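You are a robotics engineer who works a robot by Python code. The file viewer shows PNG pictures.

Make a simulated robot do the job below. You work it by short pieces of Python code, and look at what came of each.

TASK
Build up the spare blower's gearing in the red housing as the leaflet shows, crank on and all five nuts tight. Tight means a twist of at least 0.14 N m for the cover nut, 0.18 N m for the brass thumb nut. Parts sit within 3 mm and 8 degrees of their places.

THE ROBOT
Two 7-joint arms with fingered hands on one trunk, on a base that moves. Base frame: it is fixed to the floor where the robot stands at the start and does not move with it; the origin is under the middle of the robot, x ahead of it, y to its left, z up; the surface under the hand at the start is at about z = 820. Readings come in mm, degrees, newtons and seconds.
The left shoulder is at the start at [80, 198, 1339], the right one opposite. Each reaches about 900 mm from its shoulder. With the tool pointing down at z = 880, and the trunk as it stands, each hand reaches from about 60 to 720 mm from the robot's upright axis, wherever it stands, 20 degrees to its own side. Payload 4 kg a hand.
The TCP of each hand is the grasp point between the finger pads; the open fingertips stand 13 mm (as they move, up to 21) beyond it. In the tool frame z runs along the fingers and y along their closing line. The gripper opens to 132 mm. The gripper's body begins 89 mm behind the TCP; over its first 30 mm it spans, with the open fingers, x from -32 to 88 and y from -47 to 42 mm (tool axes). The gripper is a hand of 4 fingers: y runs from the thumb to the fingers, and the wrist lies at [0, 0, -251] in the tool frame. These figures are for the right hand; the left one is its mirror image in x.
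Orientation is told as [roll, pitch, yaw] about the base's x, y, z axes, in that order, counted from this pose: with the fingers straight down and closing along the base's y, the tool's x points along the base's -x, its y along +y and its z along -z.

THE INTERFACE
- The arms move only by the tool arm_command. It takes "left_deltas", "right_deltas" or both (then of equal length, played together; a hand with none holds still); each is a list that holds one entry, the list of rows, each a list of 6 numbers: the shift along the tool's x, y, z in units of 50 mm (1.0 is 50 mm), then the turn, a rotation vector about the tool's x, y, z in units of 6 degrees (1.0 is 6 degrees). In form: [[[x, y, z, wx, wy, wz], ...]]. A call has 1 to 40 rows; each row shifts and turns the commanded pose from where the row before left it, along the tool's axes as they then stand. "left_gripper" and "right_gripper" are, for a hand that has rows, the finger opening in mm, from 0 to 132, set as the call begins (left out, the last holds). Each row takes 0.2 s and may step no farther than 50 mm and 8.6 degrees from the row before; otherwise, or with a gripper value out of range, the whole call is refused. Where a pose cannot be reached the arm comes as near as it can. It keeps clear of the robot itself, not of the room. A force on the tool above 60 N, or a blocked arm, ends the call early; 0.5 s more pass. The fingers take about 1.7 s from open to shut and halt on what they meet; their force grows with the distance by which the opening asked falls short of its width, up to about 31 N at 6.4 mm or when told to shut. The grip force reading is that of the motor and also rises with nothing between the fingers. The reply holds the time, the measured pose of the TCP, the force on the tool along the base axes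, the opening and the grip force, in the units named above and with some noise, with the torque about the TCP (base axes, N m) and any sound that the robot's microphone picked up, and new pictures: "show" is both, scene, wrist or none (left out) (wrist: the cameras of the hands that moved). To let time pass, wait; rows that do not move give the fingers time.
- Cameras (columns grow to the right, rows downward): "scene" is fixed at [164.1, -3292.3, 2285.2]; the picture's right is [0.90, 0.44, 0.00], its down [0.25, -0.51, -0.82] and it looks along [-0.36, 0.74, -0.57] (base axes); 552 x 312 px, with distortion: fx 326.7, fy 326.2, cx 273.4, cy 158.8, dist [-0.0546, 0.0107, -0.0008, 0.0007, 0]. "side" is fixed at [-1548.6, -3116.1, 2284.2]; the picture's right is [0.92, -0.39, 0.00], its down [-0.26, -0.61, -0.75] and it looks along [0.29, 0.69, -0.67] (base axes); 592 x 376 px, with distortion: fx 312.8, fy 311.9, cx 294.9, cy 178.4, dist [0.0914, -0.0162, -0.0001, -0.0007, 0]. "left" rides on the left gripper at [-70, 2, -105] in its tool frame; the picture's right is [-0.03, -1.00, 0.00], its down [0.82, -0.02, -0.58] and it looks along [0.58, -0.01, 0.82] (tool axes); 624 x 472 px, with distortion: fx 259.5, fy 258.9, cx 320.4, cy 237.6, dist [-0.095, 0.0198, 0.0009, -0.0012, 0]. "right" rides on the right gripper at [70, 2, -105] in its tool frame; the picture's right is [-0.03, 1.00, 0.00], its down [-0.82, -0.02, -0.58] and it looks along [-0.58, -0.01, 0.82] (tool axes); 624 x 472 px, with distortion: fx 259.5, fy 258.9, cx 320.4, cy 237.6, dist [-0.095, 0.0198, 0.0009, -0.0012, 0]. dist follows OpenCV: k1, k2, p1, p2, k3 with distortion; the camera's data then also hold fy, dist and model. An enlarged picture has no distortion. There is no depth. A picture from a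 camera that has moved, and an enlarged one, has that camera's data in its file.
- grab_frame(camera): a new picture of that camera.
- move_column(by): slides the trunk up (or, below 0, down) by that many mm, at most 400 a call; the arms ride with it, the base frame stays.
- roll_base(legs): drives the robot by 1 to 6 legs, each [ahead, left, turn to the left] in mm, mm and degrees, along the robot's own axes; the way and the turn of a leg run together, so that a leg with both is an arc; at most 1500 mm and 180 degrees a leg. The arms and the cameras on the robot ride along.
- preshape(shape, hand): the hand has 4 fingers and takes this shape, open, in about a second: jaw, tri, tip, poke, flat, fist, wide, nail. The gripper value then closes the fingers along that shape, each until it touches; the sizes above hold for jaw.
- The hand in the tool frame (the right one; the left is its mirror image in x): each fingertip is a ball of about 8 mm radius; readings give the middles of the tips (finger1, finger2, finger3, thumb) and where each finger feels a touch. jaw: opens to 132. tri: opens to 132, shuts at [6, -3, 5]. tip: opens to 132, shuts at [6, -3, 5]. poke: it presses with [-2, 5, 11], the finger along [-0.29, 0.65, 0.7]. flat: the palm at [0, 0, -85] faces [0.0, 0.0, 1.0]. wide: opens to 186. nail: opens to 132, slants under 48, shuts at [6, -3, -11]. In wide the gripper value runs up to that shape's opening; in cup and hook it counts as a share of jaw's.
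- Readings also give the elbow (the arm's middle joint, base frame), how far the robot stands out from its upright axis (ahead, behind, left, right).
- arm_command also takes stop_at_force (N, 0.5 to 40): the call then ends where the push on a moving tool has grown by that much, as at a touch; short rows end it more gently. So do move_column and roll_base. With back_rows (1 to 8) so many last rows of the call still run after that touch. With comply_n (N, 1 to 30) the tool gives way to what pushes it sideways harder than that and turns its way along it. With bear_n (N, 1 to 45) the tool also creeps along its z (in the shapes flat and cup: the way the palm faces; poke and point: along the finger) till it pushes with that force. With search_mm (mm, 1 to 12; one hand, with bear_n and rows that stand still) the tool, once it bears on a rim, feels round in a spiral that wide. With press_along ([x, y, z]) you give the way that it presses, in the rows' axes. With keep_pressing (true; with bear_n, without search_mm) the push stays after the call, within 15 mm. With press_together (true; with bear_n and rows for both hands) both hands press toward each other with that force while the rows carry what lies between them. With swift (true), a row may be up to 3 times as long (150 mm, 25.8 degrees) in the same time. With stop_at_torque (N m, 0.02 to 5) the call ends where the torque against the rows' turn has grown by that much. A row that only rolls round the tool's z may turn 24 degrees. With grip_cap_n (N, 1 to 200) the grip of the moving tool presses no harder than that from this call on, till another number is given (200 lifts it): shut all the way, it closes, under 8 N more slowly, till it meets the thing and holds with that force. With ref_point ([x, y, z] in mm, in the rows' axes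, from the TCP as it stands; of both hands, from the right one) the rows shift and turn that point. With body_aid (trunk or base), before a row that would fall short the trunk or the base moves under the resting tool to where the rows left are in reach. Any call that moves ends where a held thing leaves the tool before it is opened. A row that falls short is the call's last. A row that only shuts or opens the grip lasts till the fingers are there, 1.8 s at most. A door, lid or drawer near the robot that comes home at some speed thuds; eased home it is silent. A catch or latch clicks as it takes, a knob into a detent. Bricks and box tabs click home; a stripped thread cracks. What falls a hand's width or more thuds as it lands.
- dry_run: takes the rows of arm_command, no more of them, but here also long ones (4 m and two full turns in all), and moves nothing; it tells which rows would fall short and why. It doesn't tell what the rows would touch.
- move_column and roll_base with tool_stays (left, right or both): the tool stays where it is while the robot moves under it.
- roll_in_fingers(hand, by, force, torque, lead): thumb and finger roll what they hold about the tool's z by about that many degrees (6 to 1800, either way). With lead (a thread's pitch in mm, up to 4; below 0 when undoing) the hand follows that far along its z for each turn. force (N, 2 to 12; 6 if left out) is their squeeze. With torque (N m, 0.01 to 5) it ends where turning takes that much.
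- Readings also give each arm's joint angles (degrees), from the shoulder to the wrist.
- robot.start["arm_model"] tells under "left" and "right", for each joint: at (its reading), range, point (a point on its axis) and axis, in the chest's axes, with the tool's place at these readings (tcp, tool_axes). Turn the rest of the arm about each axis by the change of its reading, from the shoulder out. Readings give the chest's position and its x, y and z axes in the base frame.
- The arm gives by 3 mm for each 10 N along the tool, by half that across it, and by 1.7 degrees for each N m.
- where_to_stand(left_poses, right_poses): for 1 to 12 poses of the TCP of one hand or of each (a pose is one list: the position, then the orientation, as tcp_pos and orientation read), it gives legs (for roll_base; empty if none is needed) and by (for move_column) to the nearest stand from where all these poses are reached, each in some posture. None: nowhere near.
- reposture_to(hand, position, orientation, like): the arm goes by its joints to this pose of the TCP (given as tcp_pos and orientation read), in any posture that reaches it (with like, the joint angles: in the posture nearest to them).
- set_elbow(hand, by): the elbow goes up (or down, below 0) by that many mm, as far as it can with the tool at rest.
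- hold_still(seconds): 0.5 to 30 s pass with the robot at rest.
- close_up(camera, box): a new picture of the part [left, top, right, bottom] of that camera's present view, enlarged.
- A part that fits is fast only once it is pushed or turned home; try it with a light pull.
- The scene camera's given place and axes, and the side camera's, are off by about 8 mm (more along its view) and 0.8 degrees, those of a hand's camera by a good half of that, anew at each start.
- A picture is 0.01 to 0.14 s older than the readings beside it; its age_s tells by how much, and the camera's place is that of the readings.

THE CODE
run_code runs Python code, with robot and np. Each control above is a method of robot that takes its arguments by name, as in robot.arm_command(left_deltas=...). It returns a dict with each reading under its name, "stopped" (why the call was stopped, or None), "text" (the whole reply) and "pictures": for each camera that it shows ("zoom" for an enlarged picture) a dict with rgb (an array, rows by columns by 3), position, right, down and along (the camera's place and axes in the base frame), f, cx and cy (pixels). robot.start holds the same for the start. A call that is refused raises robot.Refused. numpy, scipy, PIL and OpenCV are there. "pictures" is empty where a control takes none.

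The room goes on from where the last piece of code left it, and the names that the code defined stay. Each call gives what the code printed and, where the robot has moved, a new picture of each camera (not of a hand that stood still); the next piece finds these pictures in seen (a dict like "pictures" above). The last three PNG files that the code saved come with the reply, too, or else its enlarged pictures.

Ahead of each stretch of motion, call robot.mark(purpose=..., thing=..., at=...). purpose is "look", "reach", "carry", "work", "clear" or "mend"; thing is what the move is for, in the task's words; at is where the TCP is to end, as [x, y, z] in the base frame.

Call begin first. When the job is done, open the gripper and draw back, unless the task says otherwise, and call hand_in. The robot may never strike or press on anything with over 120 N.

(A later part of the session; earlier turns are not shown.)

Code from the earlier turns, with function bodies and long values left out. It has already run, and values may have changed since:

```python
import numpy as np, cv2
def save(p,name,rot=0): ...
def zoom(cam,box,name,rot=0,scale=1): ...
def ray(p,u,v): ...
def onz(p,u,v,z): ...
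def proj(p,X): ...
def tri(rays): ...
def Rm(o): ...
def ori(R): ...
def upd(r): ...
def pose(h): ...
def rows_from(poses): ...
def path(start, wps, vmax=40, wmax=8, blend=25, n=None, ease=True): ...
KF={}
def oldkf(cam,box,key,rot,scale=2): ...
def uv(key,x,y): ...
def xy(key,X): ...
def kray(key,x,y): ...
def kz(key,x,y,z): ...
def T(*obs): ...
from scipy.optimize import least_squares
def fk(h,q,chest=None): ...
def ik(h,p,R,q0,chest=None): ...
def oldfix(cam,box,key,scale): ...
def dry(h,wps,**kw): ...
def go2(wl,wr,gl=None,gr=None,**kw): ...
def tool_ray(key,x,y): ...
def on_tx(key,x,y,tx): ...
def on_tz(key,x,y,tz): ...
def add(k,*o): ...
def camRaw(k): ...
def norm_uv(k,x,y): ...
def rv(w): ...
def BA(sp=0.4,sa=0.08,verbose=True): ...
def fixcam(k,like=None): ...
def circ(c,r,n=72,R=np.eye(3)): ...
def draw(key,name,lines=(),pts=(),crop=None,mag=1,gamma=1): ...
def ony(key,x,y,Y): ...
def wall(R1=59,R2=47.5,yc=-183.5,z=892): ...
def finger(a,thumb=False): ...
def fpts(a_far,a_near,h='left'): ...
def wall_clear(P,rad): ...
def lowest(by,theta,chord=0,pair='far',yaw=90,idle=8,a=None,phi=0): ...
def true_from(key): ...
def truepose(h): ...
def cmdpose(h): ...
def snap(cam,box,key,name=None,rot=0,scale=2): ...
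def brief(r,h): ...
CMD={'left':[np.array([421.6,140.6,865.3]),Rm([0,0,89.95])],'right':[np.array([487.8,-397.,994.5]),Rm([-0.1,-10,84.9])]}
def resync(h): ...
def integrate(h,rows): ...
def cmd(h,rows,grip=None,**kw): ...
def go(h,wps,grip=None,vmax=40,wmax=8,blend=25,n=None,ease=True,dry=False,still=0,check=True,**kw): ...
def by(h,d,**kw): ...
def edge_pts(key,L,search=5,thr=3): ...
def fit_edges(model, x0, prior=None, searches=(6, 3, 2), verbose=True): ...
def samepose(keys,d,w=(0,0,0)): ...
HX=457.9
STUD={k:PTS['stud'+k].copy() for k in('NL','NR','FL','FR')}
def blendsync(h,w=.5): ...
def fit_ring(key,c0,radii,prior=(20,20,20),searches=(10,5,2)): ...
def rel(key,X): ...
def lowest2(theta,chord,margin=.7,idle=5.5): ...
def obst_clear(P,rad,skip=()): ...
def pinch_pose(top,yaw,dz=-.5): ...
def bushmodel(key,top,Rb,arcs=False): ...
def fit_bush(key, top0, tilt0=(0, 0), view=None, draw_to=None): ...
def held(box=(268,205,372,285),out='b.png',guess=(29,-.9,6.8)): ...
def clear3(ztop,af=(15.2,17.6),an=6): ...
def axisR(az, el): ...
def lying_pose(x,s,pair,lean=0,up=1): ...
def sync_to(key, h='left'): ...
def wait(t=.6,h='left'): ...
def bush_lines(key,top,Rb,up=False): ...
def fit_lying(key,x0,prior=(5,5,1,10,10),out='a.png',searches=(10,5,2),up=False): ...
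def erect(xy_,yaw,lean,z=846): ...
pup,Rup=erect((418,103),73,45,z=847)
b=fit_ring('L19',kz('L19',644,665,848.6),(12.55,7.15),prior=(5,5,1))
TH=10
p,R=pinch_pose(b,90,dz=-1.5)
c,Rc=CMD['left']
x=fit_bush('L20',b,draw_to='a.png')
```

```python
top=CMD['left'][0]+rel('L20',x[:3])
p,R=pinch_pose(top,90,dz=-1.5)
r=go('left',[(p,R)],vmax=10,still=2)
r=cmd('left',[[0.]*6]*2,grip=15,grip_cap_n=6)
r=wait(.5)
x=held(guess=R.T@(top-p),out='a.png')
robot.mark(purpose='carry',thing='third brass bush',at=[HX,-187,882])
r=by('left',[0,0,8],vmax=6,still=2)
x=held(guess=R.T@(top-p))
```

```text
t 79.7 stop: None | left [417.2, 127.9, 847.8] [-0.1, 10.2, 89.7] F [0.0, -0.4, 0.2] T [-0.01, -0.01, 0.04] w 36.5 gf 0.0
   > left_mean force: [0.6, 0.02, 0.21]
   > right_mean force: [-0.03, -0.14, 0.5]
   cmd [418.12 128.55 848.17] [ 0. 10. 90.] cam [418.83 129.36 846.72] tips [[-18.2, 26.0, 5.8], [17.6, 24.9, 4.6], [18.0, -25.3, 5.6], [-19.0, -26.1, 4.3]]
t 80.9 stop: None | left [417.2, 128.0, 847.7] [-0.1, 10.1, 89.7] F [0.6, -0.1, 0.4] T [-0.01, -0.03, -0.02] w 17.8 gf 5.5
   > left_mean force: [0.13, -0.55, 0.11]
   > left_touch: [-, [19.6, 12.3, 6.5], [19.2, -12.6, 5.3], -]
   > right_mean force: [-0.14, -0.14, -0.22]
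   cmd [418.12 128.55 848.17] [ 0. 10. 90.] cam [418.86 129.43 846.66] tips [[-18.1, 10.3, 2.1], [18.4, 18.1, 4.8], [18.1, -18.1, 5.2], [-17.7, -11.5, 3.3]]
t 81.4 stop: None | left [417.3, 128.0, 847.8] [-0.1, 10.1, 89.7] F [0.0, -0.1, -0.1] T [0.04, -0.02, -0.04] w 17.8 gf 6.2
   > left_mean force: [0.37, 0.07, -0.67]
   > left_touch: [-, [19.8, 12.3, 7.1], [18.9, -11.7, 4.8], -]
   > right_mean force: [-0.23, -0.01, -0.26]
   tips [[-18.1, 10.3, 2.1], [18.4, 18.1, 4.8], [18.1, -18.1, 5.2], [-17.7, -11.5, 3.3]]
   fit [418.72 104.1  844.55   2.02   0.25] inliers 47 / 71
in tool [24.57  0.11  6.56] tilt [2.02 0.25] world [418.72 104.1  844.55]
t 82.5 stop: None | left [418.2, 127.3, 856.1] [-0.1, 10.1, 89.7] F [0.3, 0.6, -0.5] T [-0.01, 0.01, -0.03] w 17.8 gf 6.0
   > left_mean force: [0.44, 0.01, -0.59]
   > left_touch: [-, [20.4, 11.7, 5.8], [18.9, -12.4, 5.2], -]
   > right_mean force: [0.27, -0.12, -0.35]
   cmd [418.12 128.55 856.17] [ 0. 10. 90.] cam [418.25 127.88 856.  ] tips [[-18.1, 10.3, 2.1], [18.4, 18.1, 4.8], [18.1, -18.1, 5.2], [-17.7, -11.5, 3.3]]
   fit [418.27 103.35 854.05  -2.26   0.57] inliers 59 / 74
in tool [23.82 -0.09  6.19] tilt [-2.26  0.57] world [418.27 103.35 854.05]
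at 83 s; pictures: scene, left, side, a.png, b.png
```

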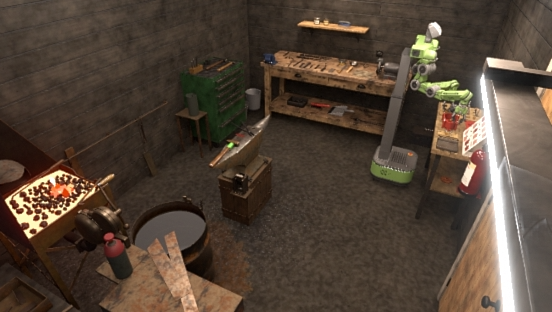

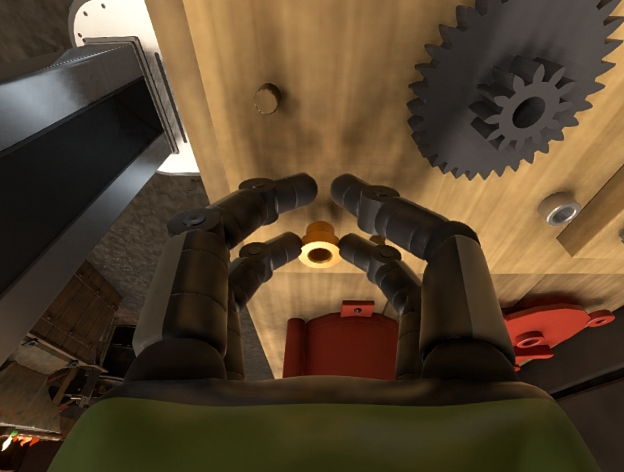

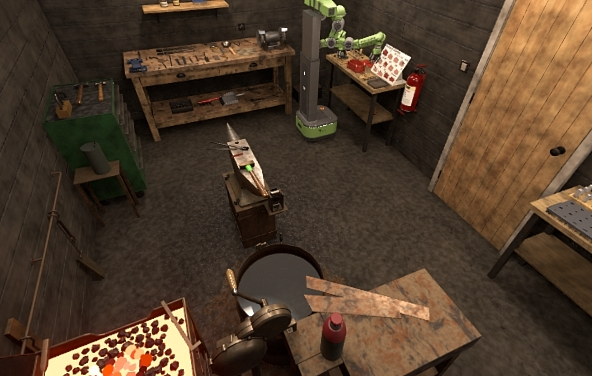

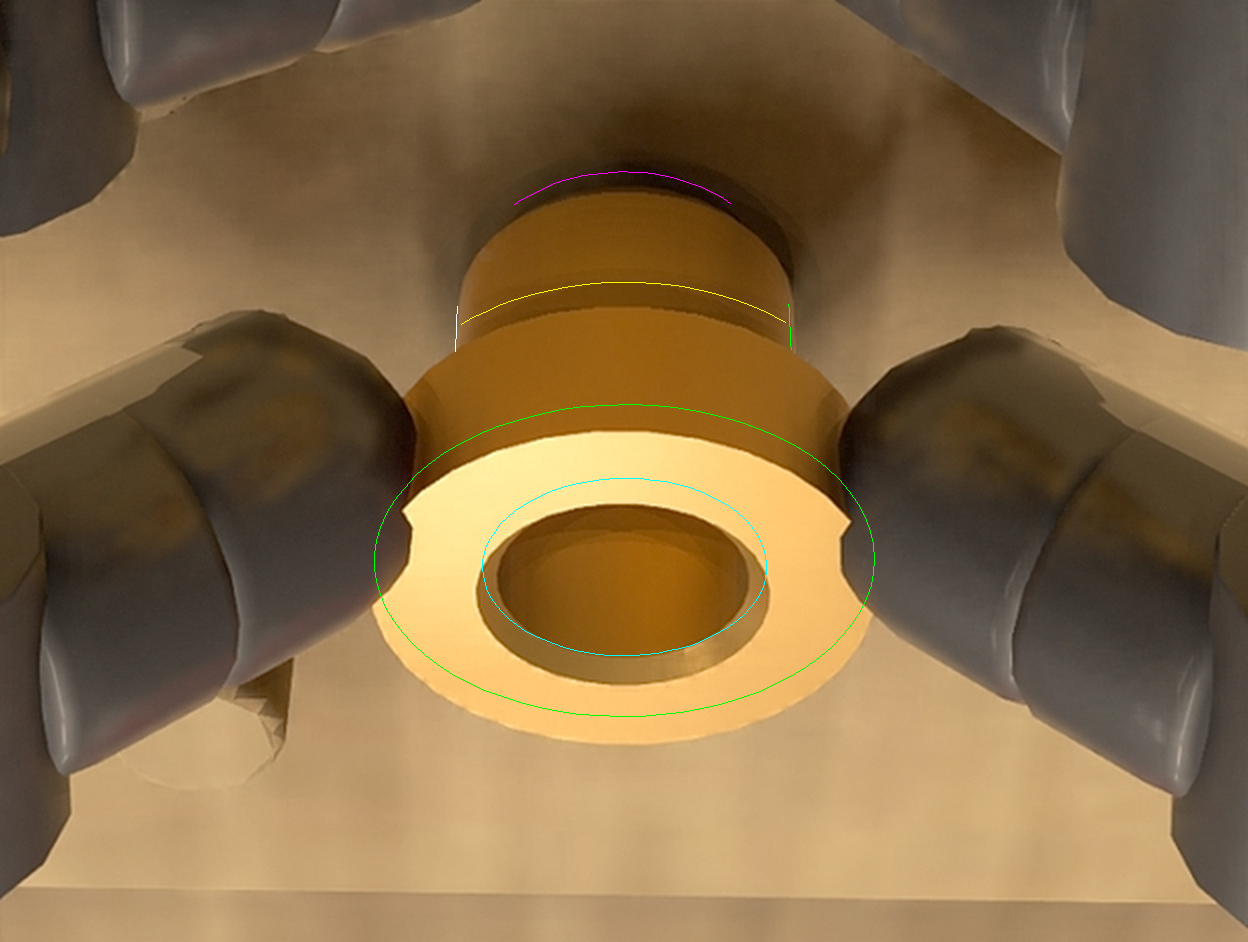

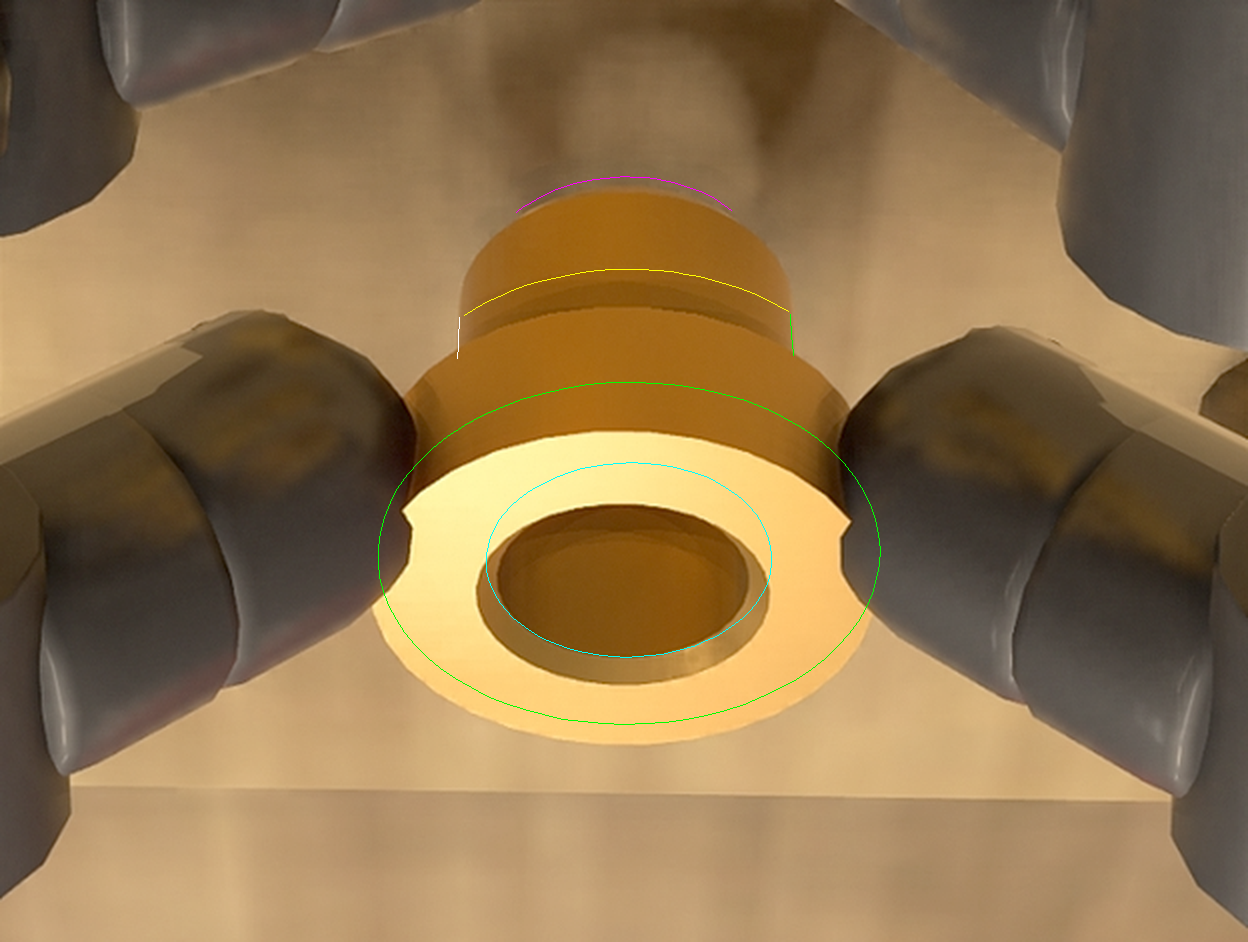

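```python
pp,RR=KF['H']['tcp'];g=kz('H',623,594,pp[2]+0.5)
x=fit_bush('H',g,draw_to='a.png');tb=RR.T@(x[:3]-pp);print('in tool',tb,'tilt',x[3:])
R3=rv([-x[3],-x[4],0])@RR;print(ori(R3))
R3=rv([-TH,0,0])@Rm([0,0,90])
def clear3(ztop,af=18.1,an=11):
    p=np.array([HX,-210,ztop])-R3@tb;P,rad=fpts(af,an);P=P@R3.T+p
    b2=(np.hypot(np.maximum(np.hypot(P[:,0]-HX,P[:,1]+157.6)-12.5,0),np.maximum(P[:,2]-853.7,0))-rad).min()
    return p,round(wall_clear(P,rad).min(),1),round(b2,1)
for z in(895,888,886,884,882,880,878): print(z,clear3(z),clear3(z,20.3,20)[1])
```

```text
fit [417.91 103.37 856.29   1.97  -0.47] inliers 147 / 202
in tool [24.19  0.27  3.99] tilt [ 1.97 -0.47]
[ 0.46 12.02 89.93]
895 (array([ 458.17, -185.49,  894.73]), np.float64(9.1), np.float64(25.1)) 7.7
888 (array([ 458.17, -185.49,  887.73]), np.float64(5.2), np.float64(18.1)) 3.8
886 (array([ 458.17, -185.49,  885.73]), np.float64(3.7), np.float64(16.2)) 2.5
884 (array([ 458.17, -185.49,  883.73]), np.float64(2.4), np.float64(14.2)) 1.0
882 (array([ 458.17, -185.49,  881.73]), np.float64(1.3), np.float64(12.2)) -0.3
880 (array([ 458.17, -185.49,  879.73]), np.float64(0.5), np.float64(10.2)) -1.2
878 (array([ 458.17, -185.49,  877.73]), np.float64(-0.1), np.float64(8.2)) -1.7
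at 83 s; pictures: a.png
```

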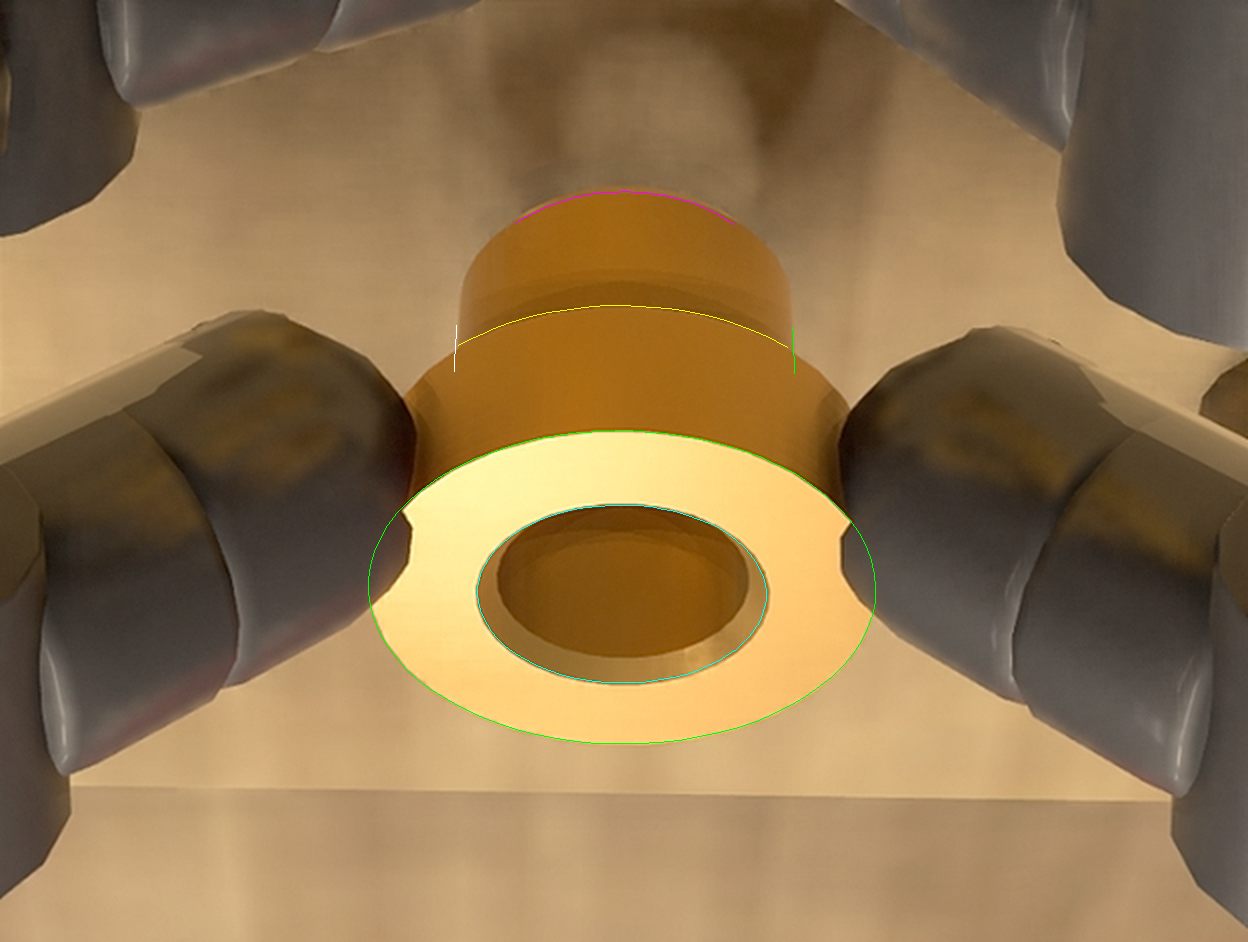

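```python
blendsync('left',1)
R3=rv([-11,0,0])@Rm([0,0,90]);tb=np.array([24.2,.2,4.2]);p3=clear3(890)[0]
c=CMD['left'][0]
r=go('left',[(c+[5,-10,50],None),([448,40,930],R3),([p3[0],p3[1]+25,930],R3),(p3+[0,0,16],R3),(p3,R3)],vmax=25,wmax=6,blend=18,still=5)
x=held(guess=tb)
snap('left',[230,90,410,310],'L12','a.png')
snap('right',[300,235,404,315],'b6','c.png',180)
```

```text
t 87.0 stop: None | left [456.6, -184.9, 888.6] [0.0, 10.9, 89.8] F [0.9, -0.1, -0.1] T [0.0, -0.04, -0.06] w 17.8 gf 6.0
   > left_mean force: [-0.04, 0.15, -0.67]
   > left_touch: [-, [20.0, 12.0, 6.7], [19.3, -12.1, 5.6], -]
   > right_mean force: [0.1, 0.14, -0.02]
   cmd [ 458.1  -185.44  889.51] [ 0. 11. 90.] cam [ 455.67 -185.42  887.83] tips [[-18.1, 10.3, 2.1], [18.4, 18.1, 4.8], [18.1, -18.1, 5.2], [-17.7, -11.5, 3.3]]
   fit [ 455.39 -209.63  888.63    1.49   -0.64] inliers 139 / 192
in tool [23.93  0.24  3.74] tilt [ 1.49 -0.64] world [ 455.39 -209.63  888.63]
at 87 s; pictures: scene, left, side, b.png, a.png, c.png
```

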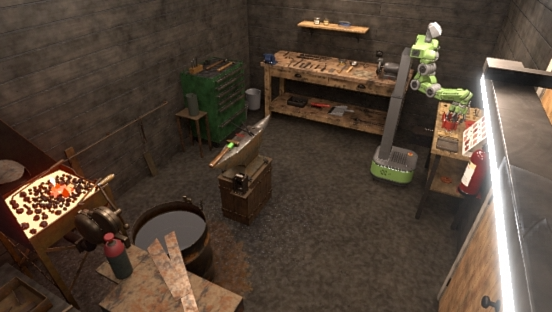

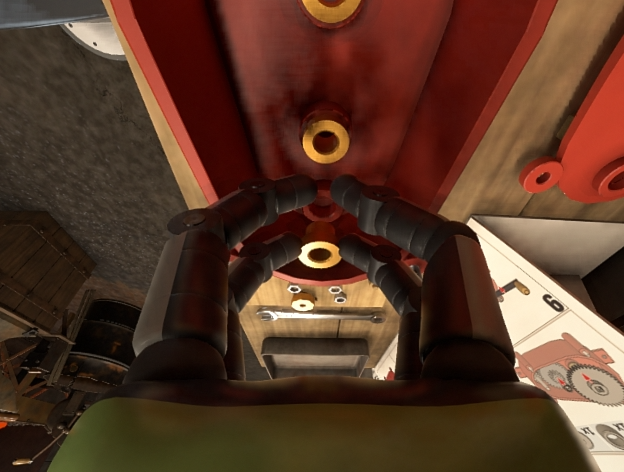

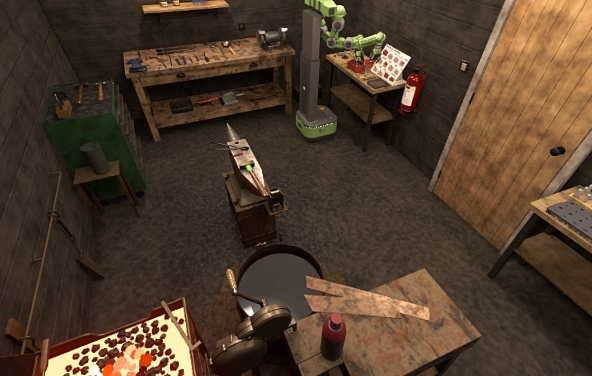

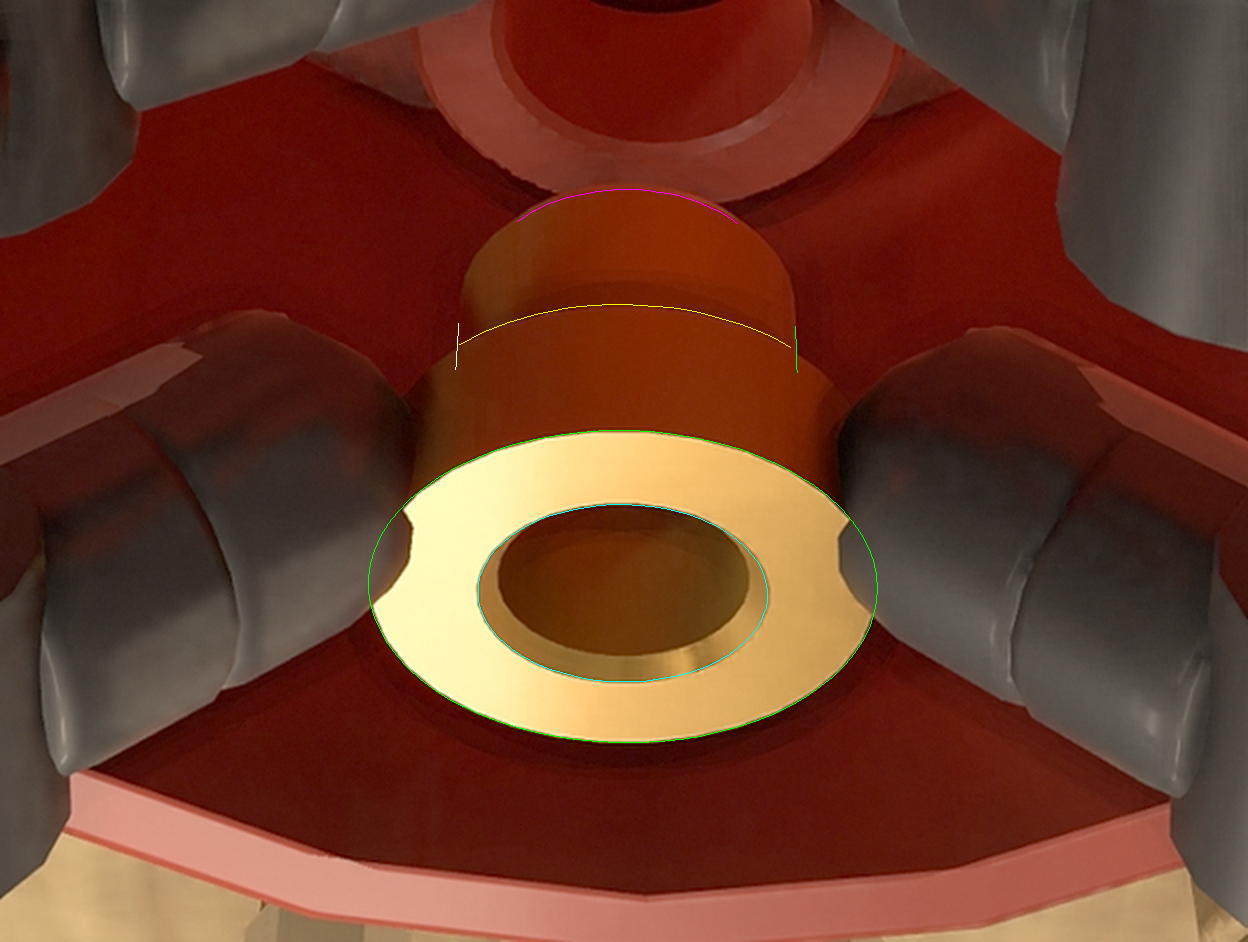

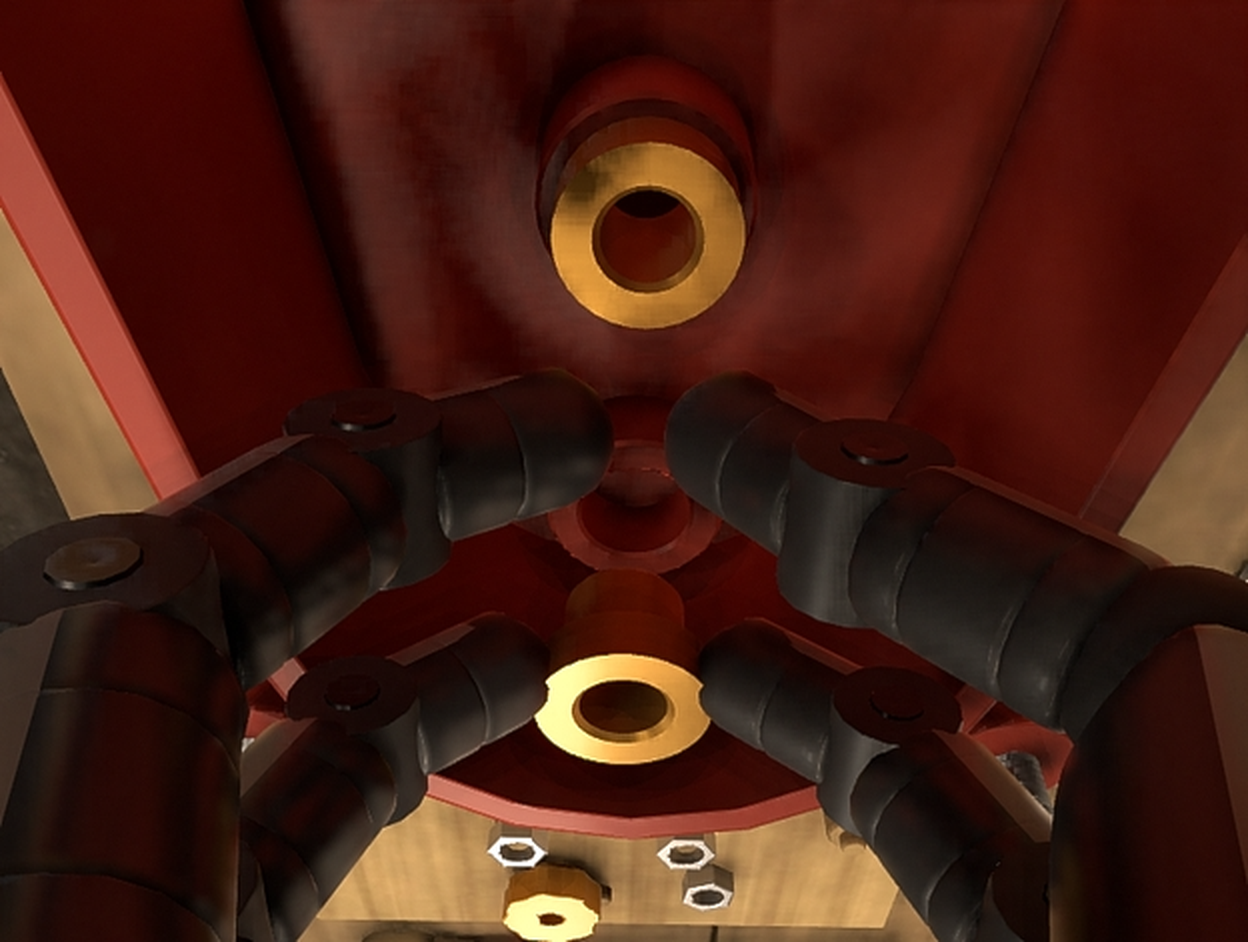

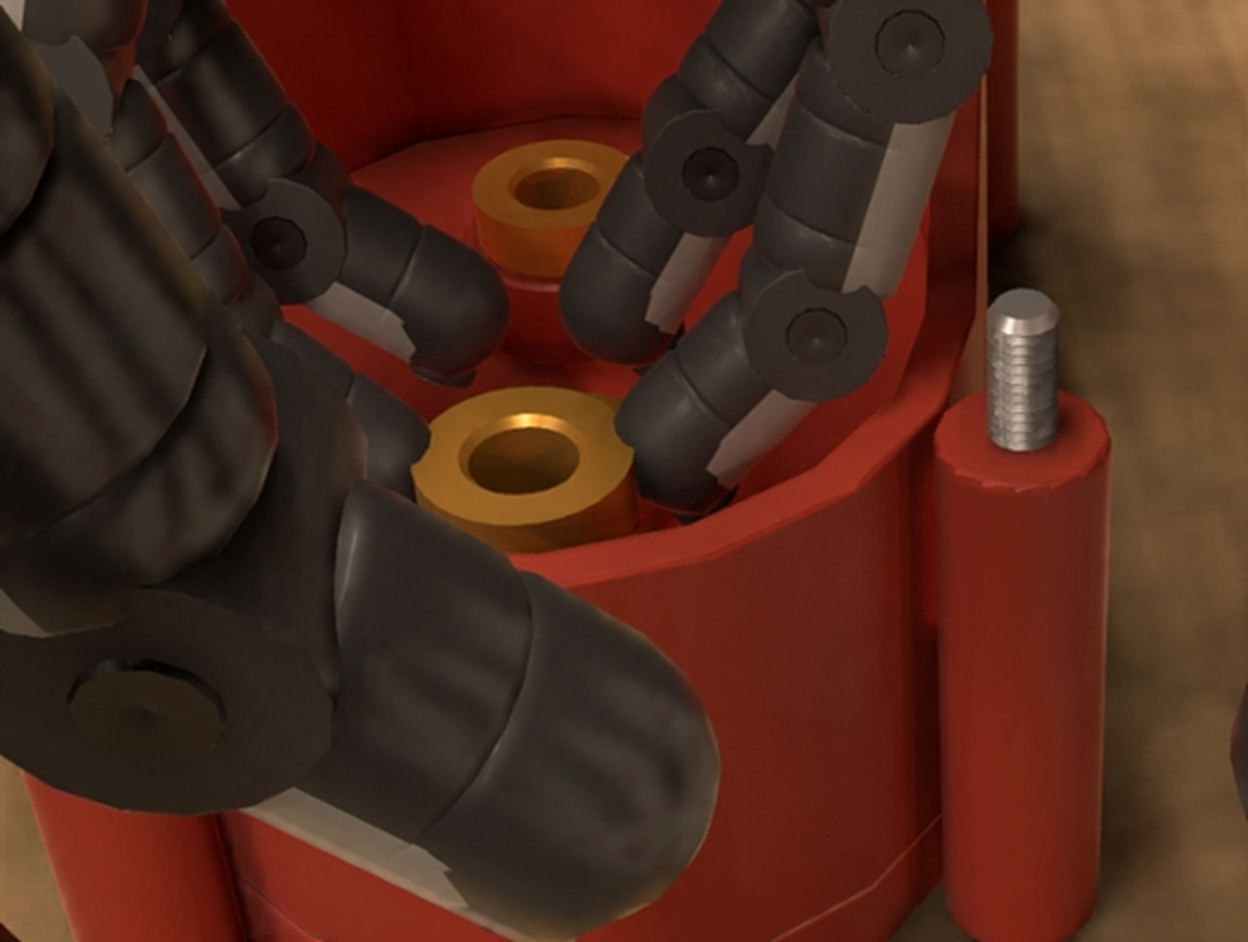

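```python
def copycam(src,dst):
    for a in('position','right','down','along'): KF[dst][a]=KF[src][a]
def measure3(clickR,show=True):
    snap('left',[272,100,376,180],'A2');snap('left',[268,180,372,275],'A3');snap('left',[280,0,384,60],'A1');snap('right',[300,235,404,315],'b6')
    pp,RR=KF['A3']['tcp']
    b2=fit_ring('A2',np.array([HX,-157.6,853.7])+(pp-pose('left')[0]),(12.55,7.15),prior=(9,9,.02),searches=(25,10,4,2))
    b2f=fit_ring('A2',b2,(12.55,7.15),searches=(3,2))
    b3=fit_edges(lambda x:[('A3',circ(x,10.0)),('A3',circ(x,14.1)[36:])],b2+[-.1,-52.5,-8],(9,9,.02),(4,3,2))
    h=fit_ring('A3',pp+RR@tb,(12.55,7.15),searches=(10,4,2))
    print('boss3-bush2',b3-b2,' held(size)-boss3',h-b3)
    # right camera: register on bush 1 and the stud, then triangulate
    r1=fit_ring('b6',kz('b6',555,183,853.7),(12.55,7.15),prior=(9,9,.02),searches=(5,3,2))
    st=fit_ring('b6',kz('b6',1023,305,909.4),(3.0,),prior=(9,9,.02),searches=(4,3,2))
    print('right cam: bush1',r1,'stud',st,STUD['FR'])
    hr=fit_ring('b6',kz('b6',*clickR,h[2]),(12.55,7.15),prior=(9,9,.02),searches=(6,3,2))
    oL=np.array(KF['A3']['position'])+(np.array([HX,-210.1,845.7])-b3);dL=h-np.array(KF['A3']['position'])
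    oR=np.array(KF['b6']['position'])+((STUD['FR']-st)+(np.array([HX,-92.6,853.7])-r1))/2;dR=hr-np.array(KF['b6']['position'])
    X,e=tri([(oL,dL/np.linalg.norm(dL)),(oR,dR/np.linalg.norm(dR))]);print('stereo held-boss3',X-[HX,-210.1,845.7],e)
    if show:
        draw('A3','a.png',[circ(b3,10),circ(b3,14.1),circ(h,12.55),circ(h,7.15),circ(np.r_[h[:2],845.7],8.1)],gamma=.6)
        draw('b6','b.png',[circ(r1,12.55),circ(st,3),circ(hr,12.55),circ(hr,7.15)])
    return X-[HX,-210.1,845.7],h-b3
m=measure3((524,454))
```

```text
fit [ 457.58 -158.15  852.93] inliers 73 / 136
   fit [ 457.61 -158.72  851.91] inliers 75 / 148
   fit [ 457.52 -210.54  844.93] inliers 49 / 82
   fit [ 455.39 -211.49  887.09] inliers 76 / 133
boss3-bush2 [ -0.06 -52.39  -8.  ]  held(size)-boss3 [-2.13 -0.96 42.17]
   fit [ 473.83 -221.76  853.7 ] inliers 12 / 17
   fit [ 429.36 -261.33  909.4 ] inliers 12 / 16
right cam: bush1 [ 473.83 -221.76  853.7 ] stud [ 429.36 -261.33  909.4 ] [ 511.74 -216.17  909.51]
   fit [ 478.49 -214.57  887.09] inliers 23 / 45
stereo held-boss3 [25.37 37.87 74.05] [28.21, 28.21]
at 87 s; pictures: a.png, b.png
```

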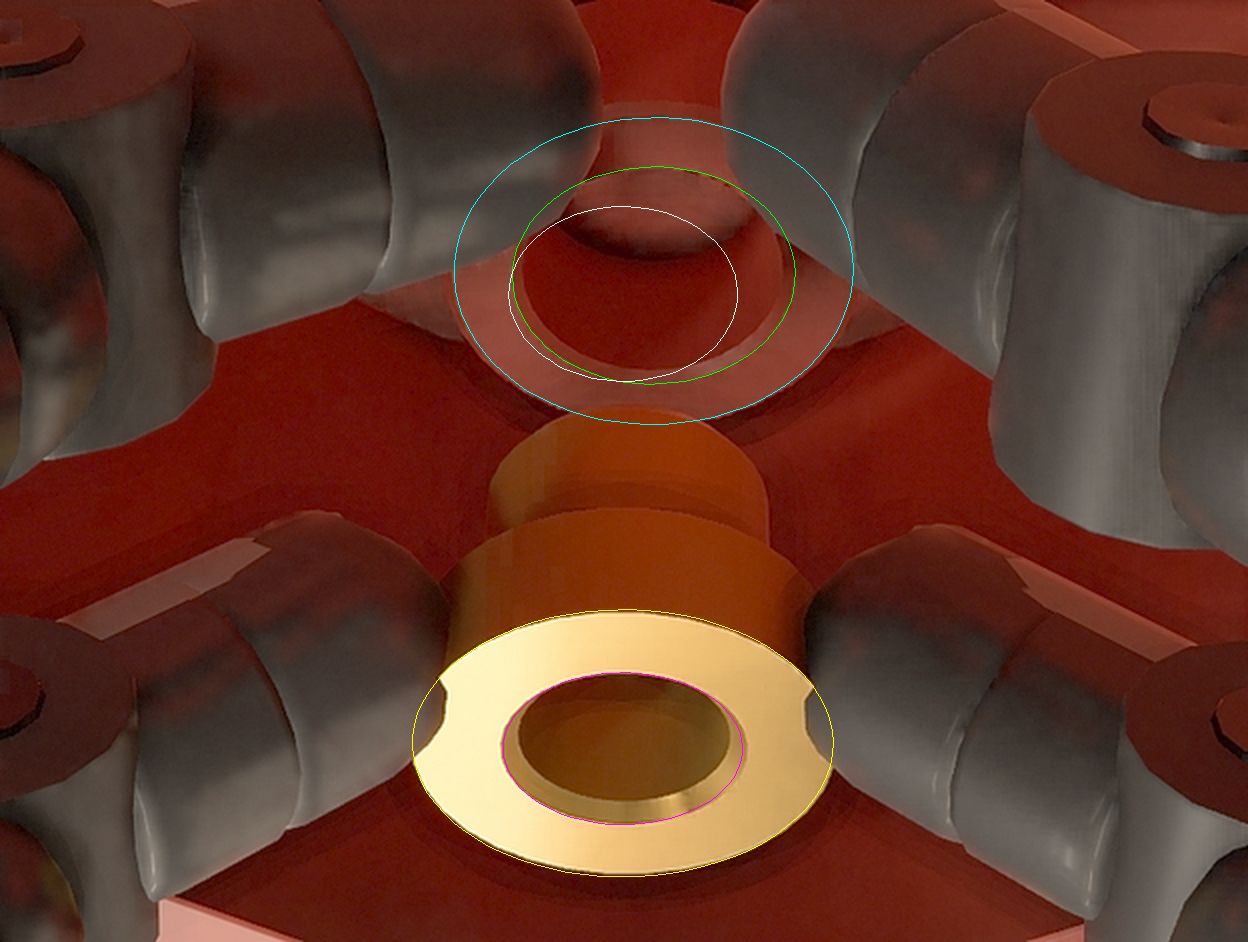

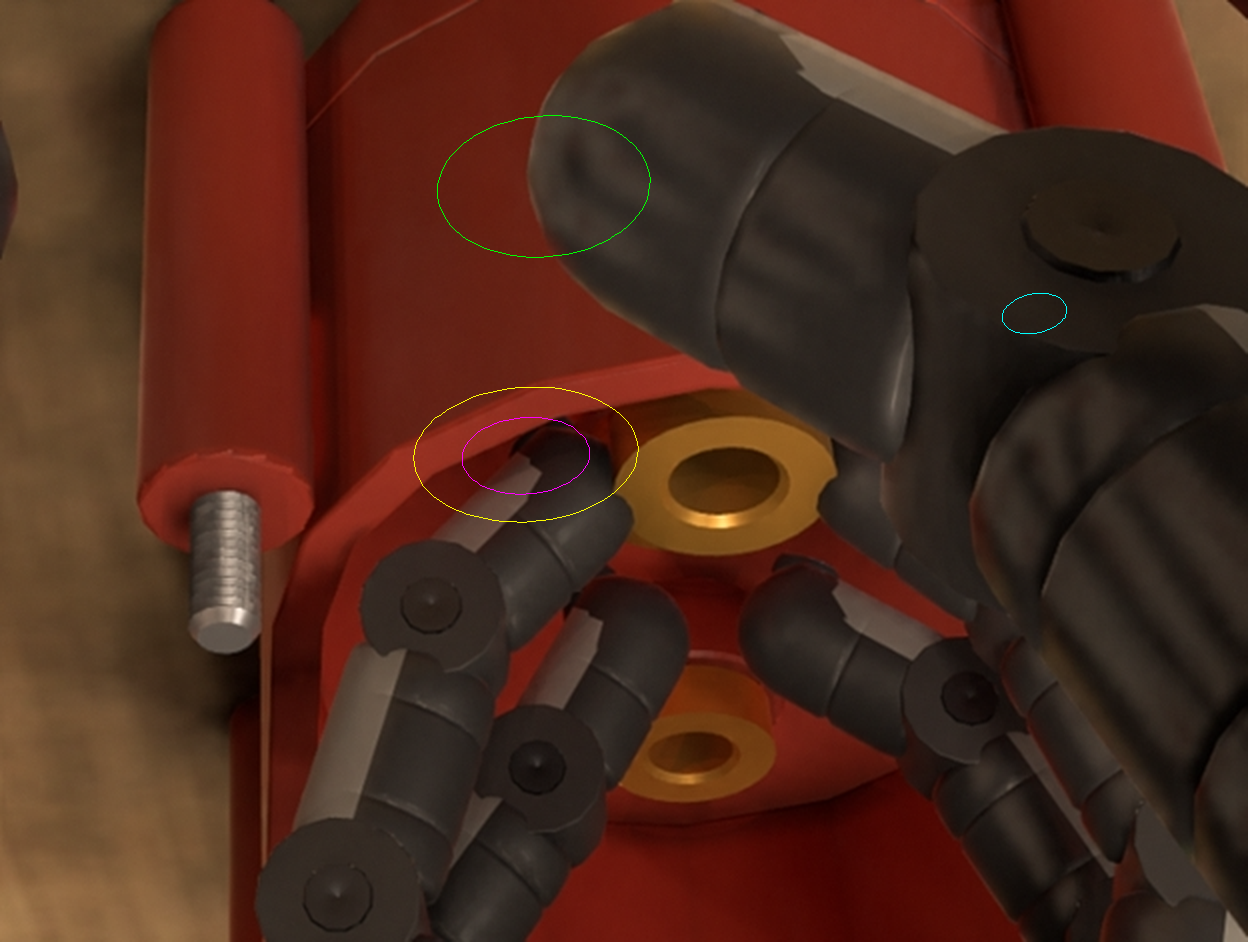

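```python
def fit_edges(model,x0,prior=None,searches=(6,3,2),verbose=True):
    x=np.array(x0,float)
    for se in searches:
        M=[(k,)+edge_pts(k,L,se) for k,L in model(x)]
        def e(z): return np.concatenate([((proj(KF[k],L)-m[1])*m[2]).sum(1)[m[3]] for (k,L),m in zip(model(z),M)])
        sc=max(.6,se/4)
        def f(z):
            r=e(z);r=np.sign(r)*np.sqrt(np.log1p((r/sc)**2))
            return np.r_[r,(z-np.array(x0))/np.array(prior)] if prior is not None else r
        x=least_squares(f,x).x
    r=e(x)
    if verbose: print('   fit',x,'inliers',int((np.abs(r)<.7).sum()),'/',len(r))
    return x
RO,RI=12.5,7.2
def measure3(clickR,show=True):
    snap('left',[272,100,376,180],'A2');snap('left',[268,180,372,275],'A3');snap('right',[300,235,404,315],'b6',None,180)
    pp,RR=KF['A3']['tcp']
    b2=fit_ring('A2',np.array([HX,-157.6,853.7]),(RO,RI),prior=(9,9,.02),searches=(25,10,4,2))
    b2f=fit_ring('A2',b2,(RO,RI),searches=(3,2))
    b3=fit_edges(lambda x:[('A3',circ(x,10.0)),('A3',circ(x,14.1)[36:])],b2+[-.1,-52.5,-8],(9,9,.02),(4,3,2))
    h=fit_ring('A3',pp+RR@tb,(RO,RI),searches=(10,4,2))
    print('boss3-bush2',b3-b2,' held(size)-boss3',h-b3)
    r1=fit_ring('b6',kz('b6',555,183,853.7),(RO,RI),prior=(9,9,.02),searches=(5,3,2))
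    st=fit_ring('b6',kz('b6',1023,305,909.4),(3.0,),prior=(9,9,.02),searches=(4,3,2))
    print('right cam: bush1',r1,'stud',st,STUD['FR'])
    hr=fit_ring('b6',kz('b6',*clickR,h[2]),(RO,RI),prior=(9,9,.02),searches=(6,3,2))
    oL=np.array(KF['A3']['position'])+(np.array([HX,-210.1,845.7])-b3);dL=h-np.array(KF['A3']['position'])
    oR=np.array(KF['b6']['position'])+((STUD['FR']-st)+(np.array([HX,-92.6,853.7])-r1))/2;dR=hr-np.array(KF['b6']['position'])
    X,e=tri([(oL,dL/np.linalg.norm(dL)),(oR,dR/np.linalg.norm(dR))]);print('stereo held-boss3',X-[HX,-210.1,845.7],e)
    if show:
        draw('A3','a.png',[circ(b3,10),circ(b3,14.1),circ(h,RO),circ(h,RI),circ(np.r_[h[:2],845.7],8.1)],gamma=.6)
        draw('b6','b.png',[circ(r1,RO),circ(st,3),circ(hr,RO),circ(hr,RI)])
    return X-[HX,-210.1,845.7],h-b3
m=measure3((524,454))
```

```text
fit [ 457.59 -157.79  853.68] inliers 63 / 125
   fit [ 457.61 -158.48  852.33] inliers 117 / 146
   fit [ 457.5  -209.96  845.67] inliers 43 / 78
   fit [ 455.47 -211.22  887.3 ] inliers 69 / 135
boss3-bush2 [ -0.09 -52.16  -8.  ]  held(size)-boss3 [-2.03 -1.26 41.62]
   fit [458.48 -92.24 853.7 ] inliers 110 / 123
   fit [ 512.26 -216.19  909.4 ] inliers 56 / 66
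right cam: bush1 [458.48 -92.24 853.7 ] stud [ 512.26 -216.19  909.4 ] [ 511.74 -216.17  909.51]
   fit [ 456.34 -206.57  887.3 ] inliers 44 / 87
stereo held-boss3 [-2.    0.93 43.4 ] [0.07, 0.07]
at 87 s; pictures: a.png, b.png
```

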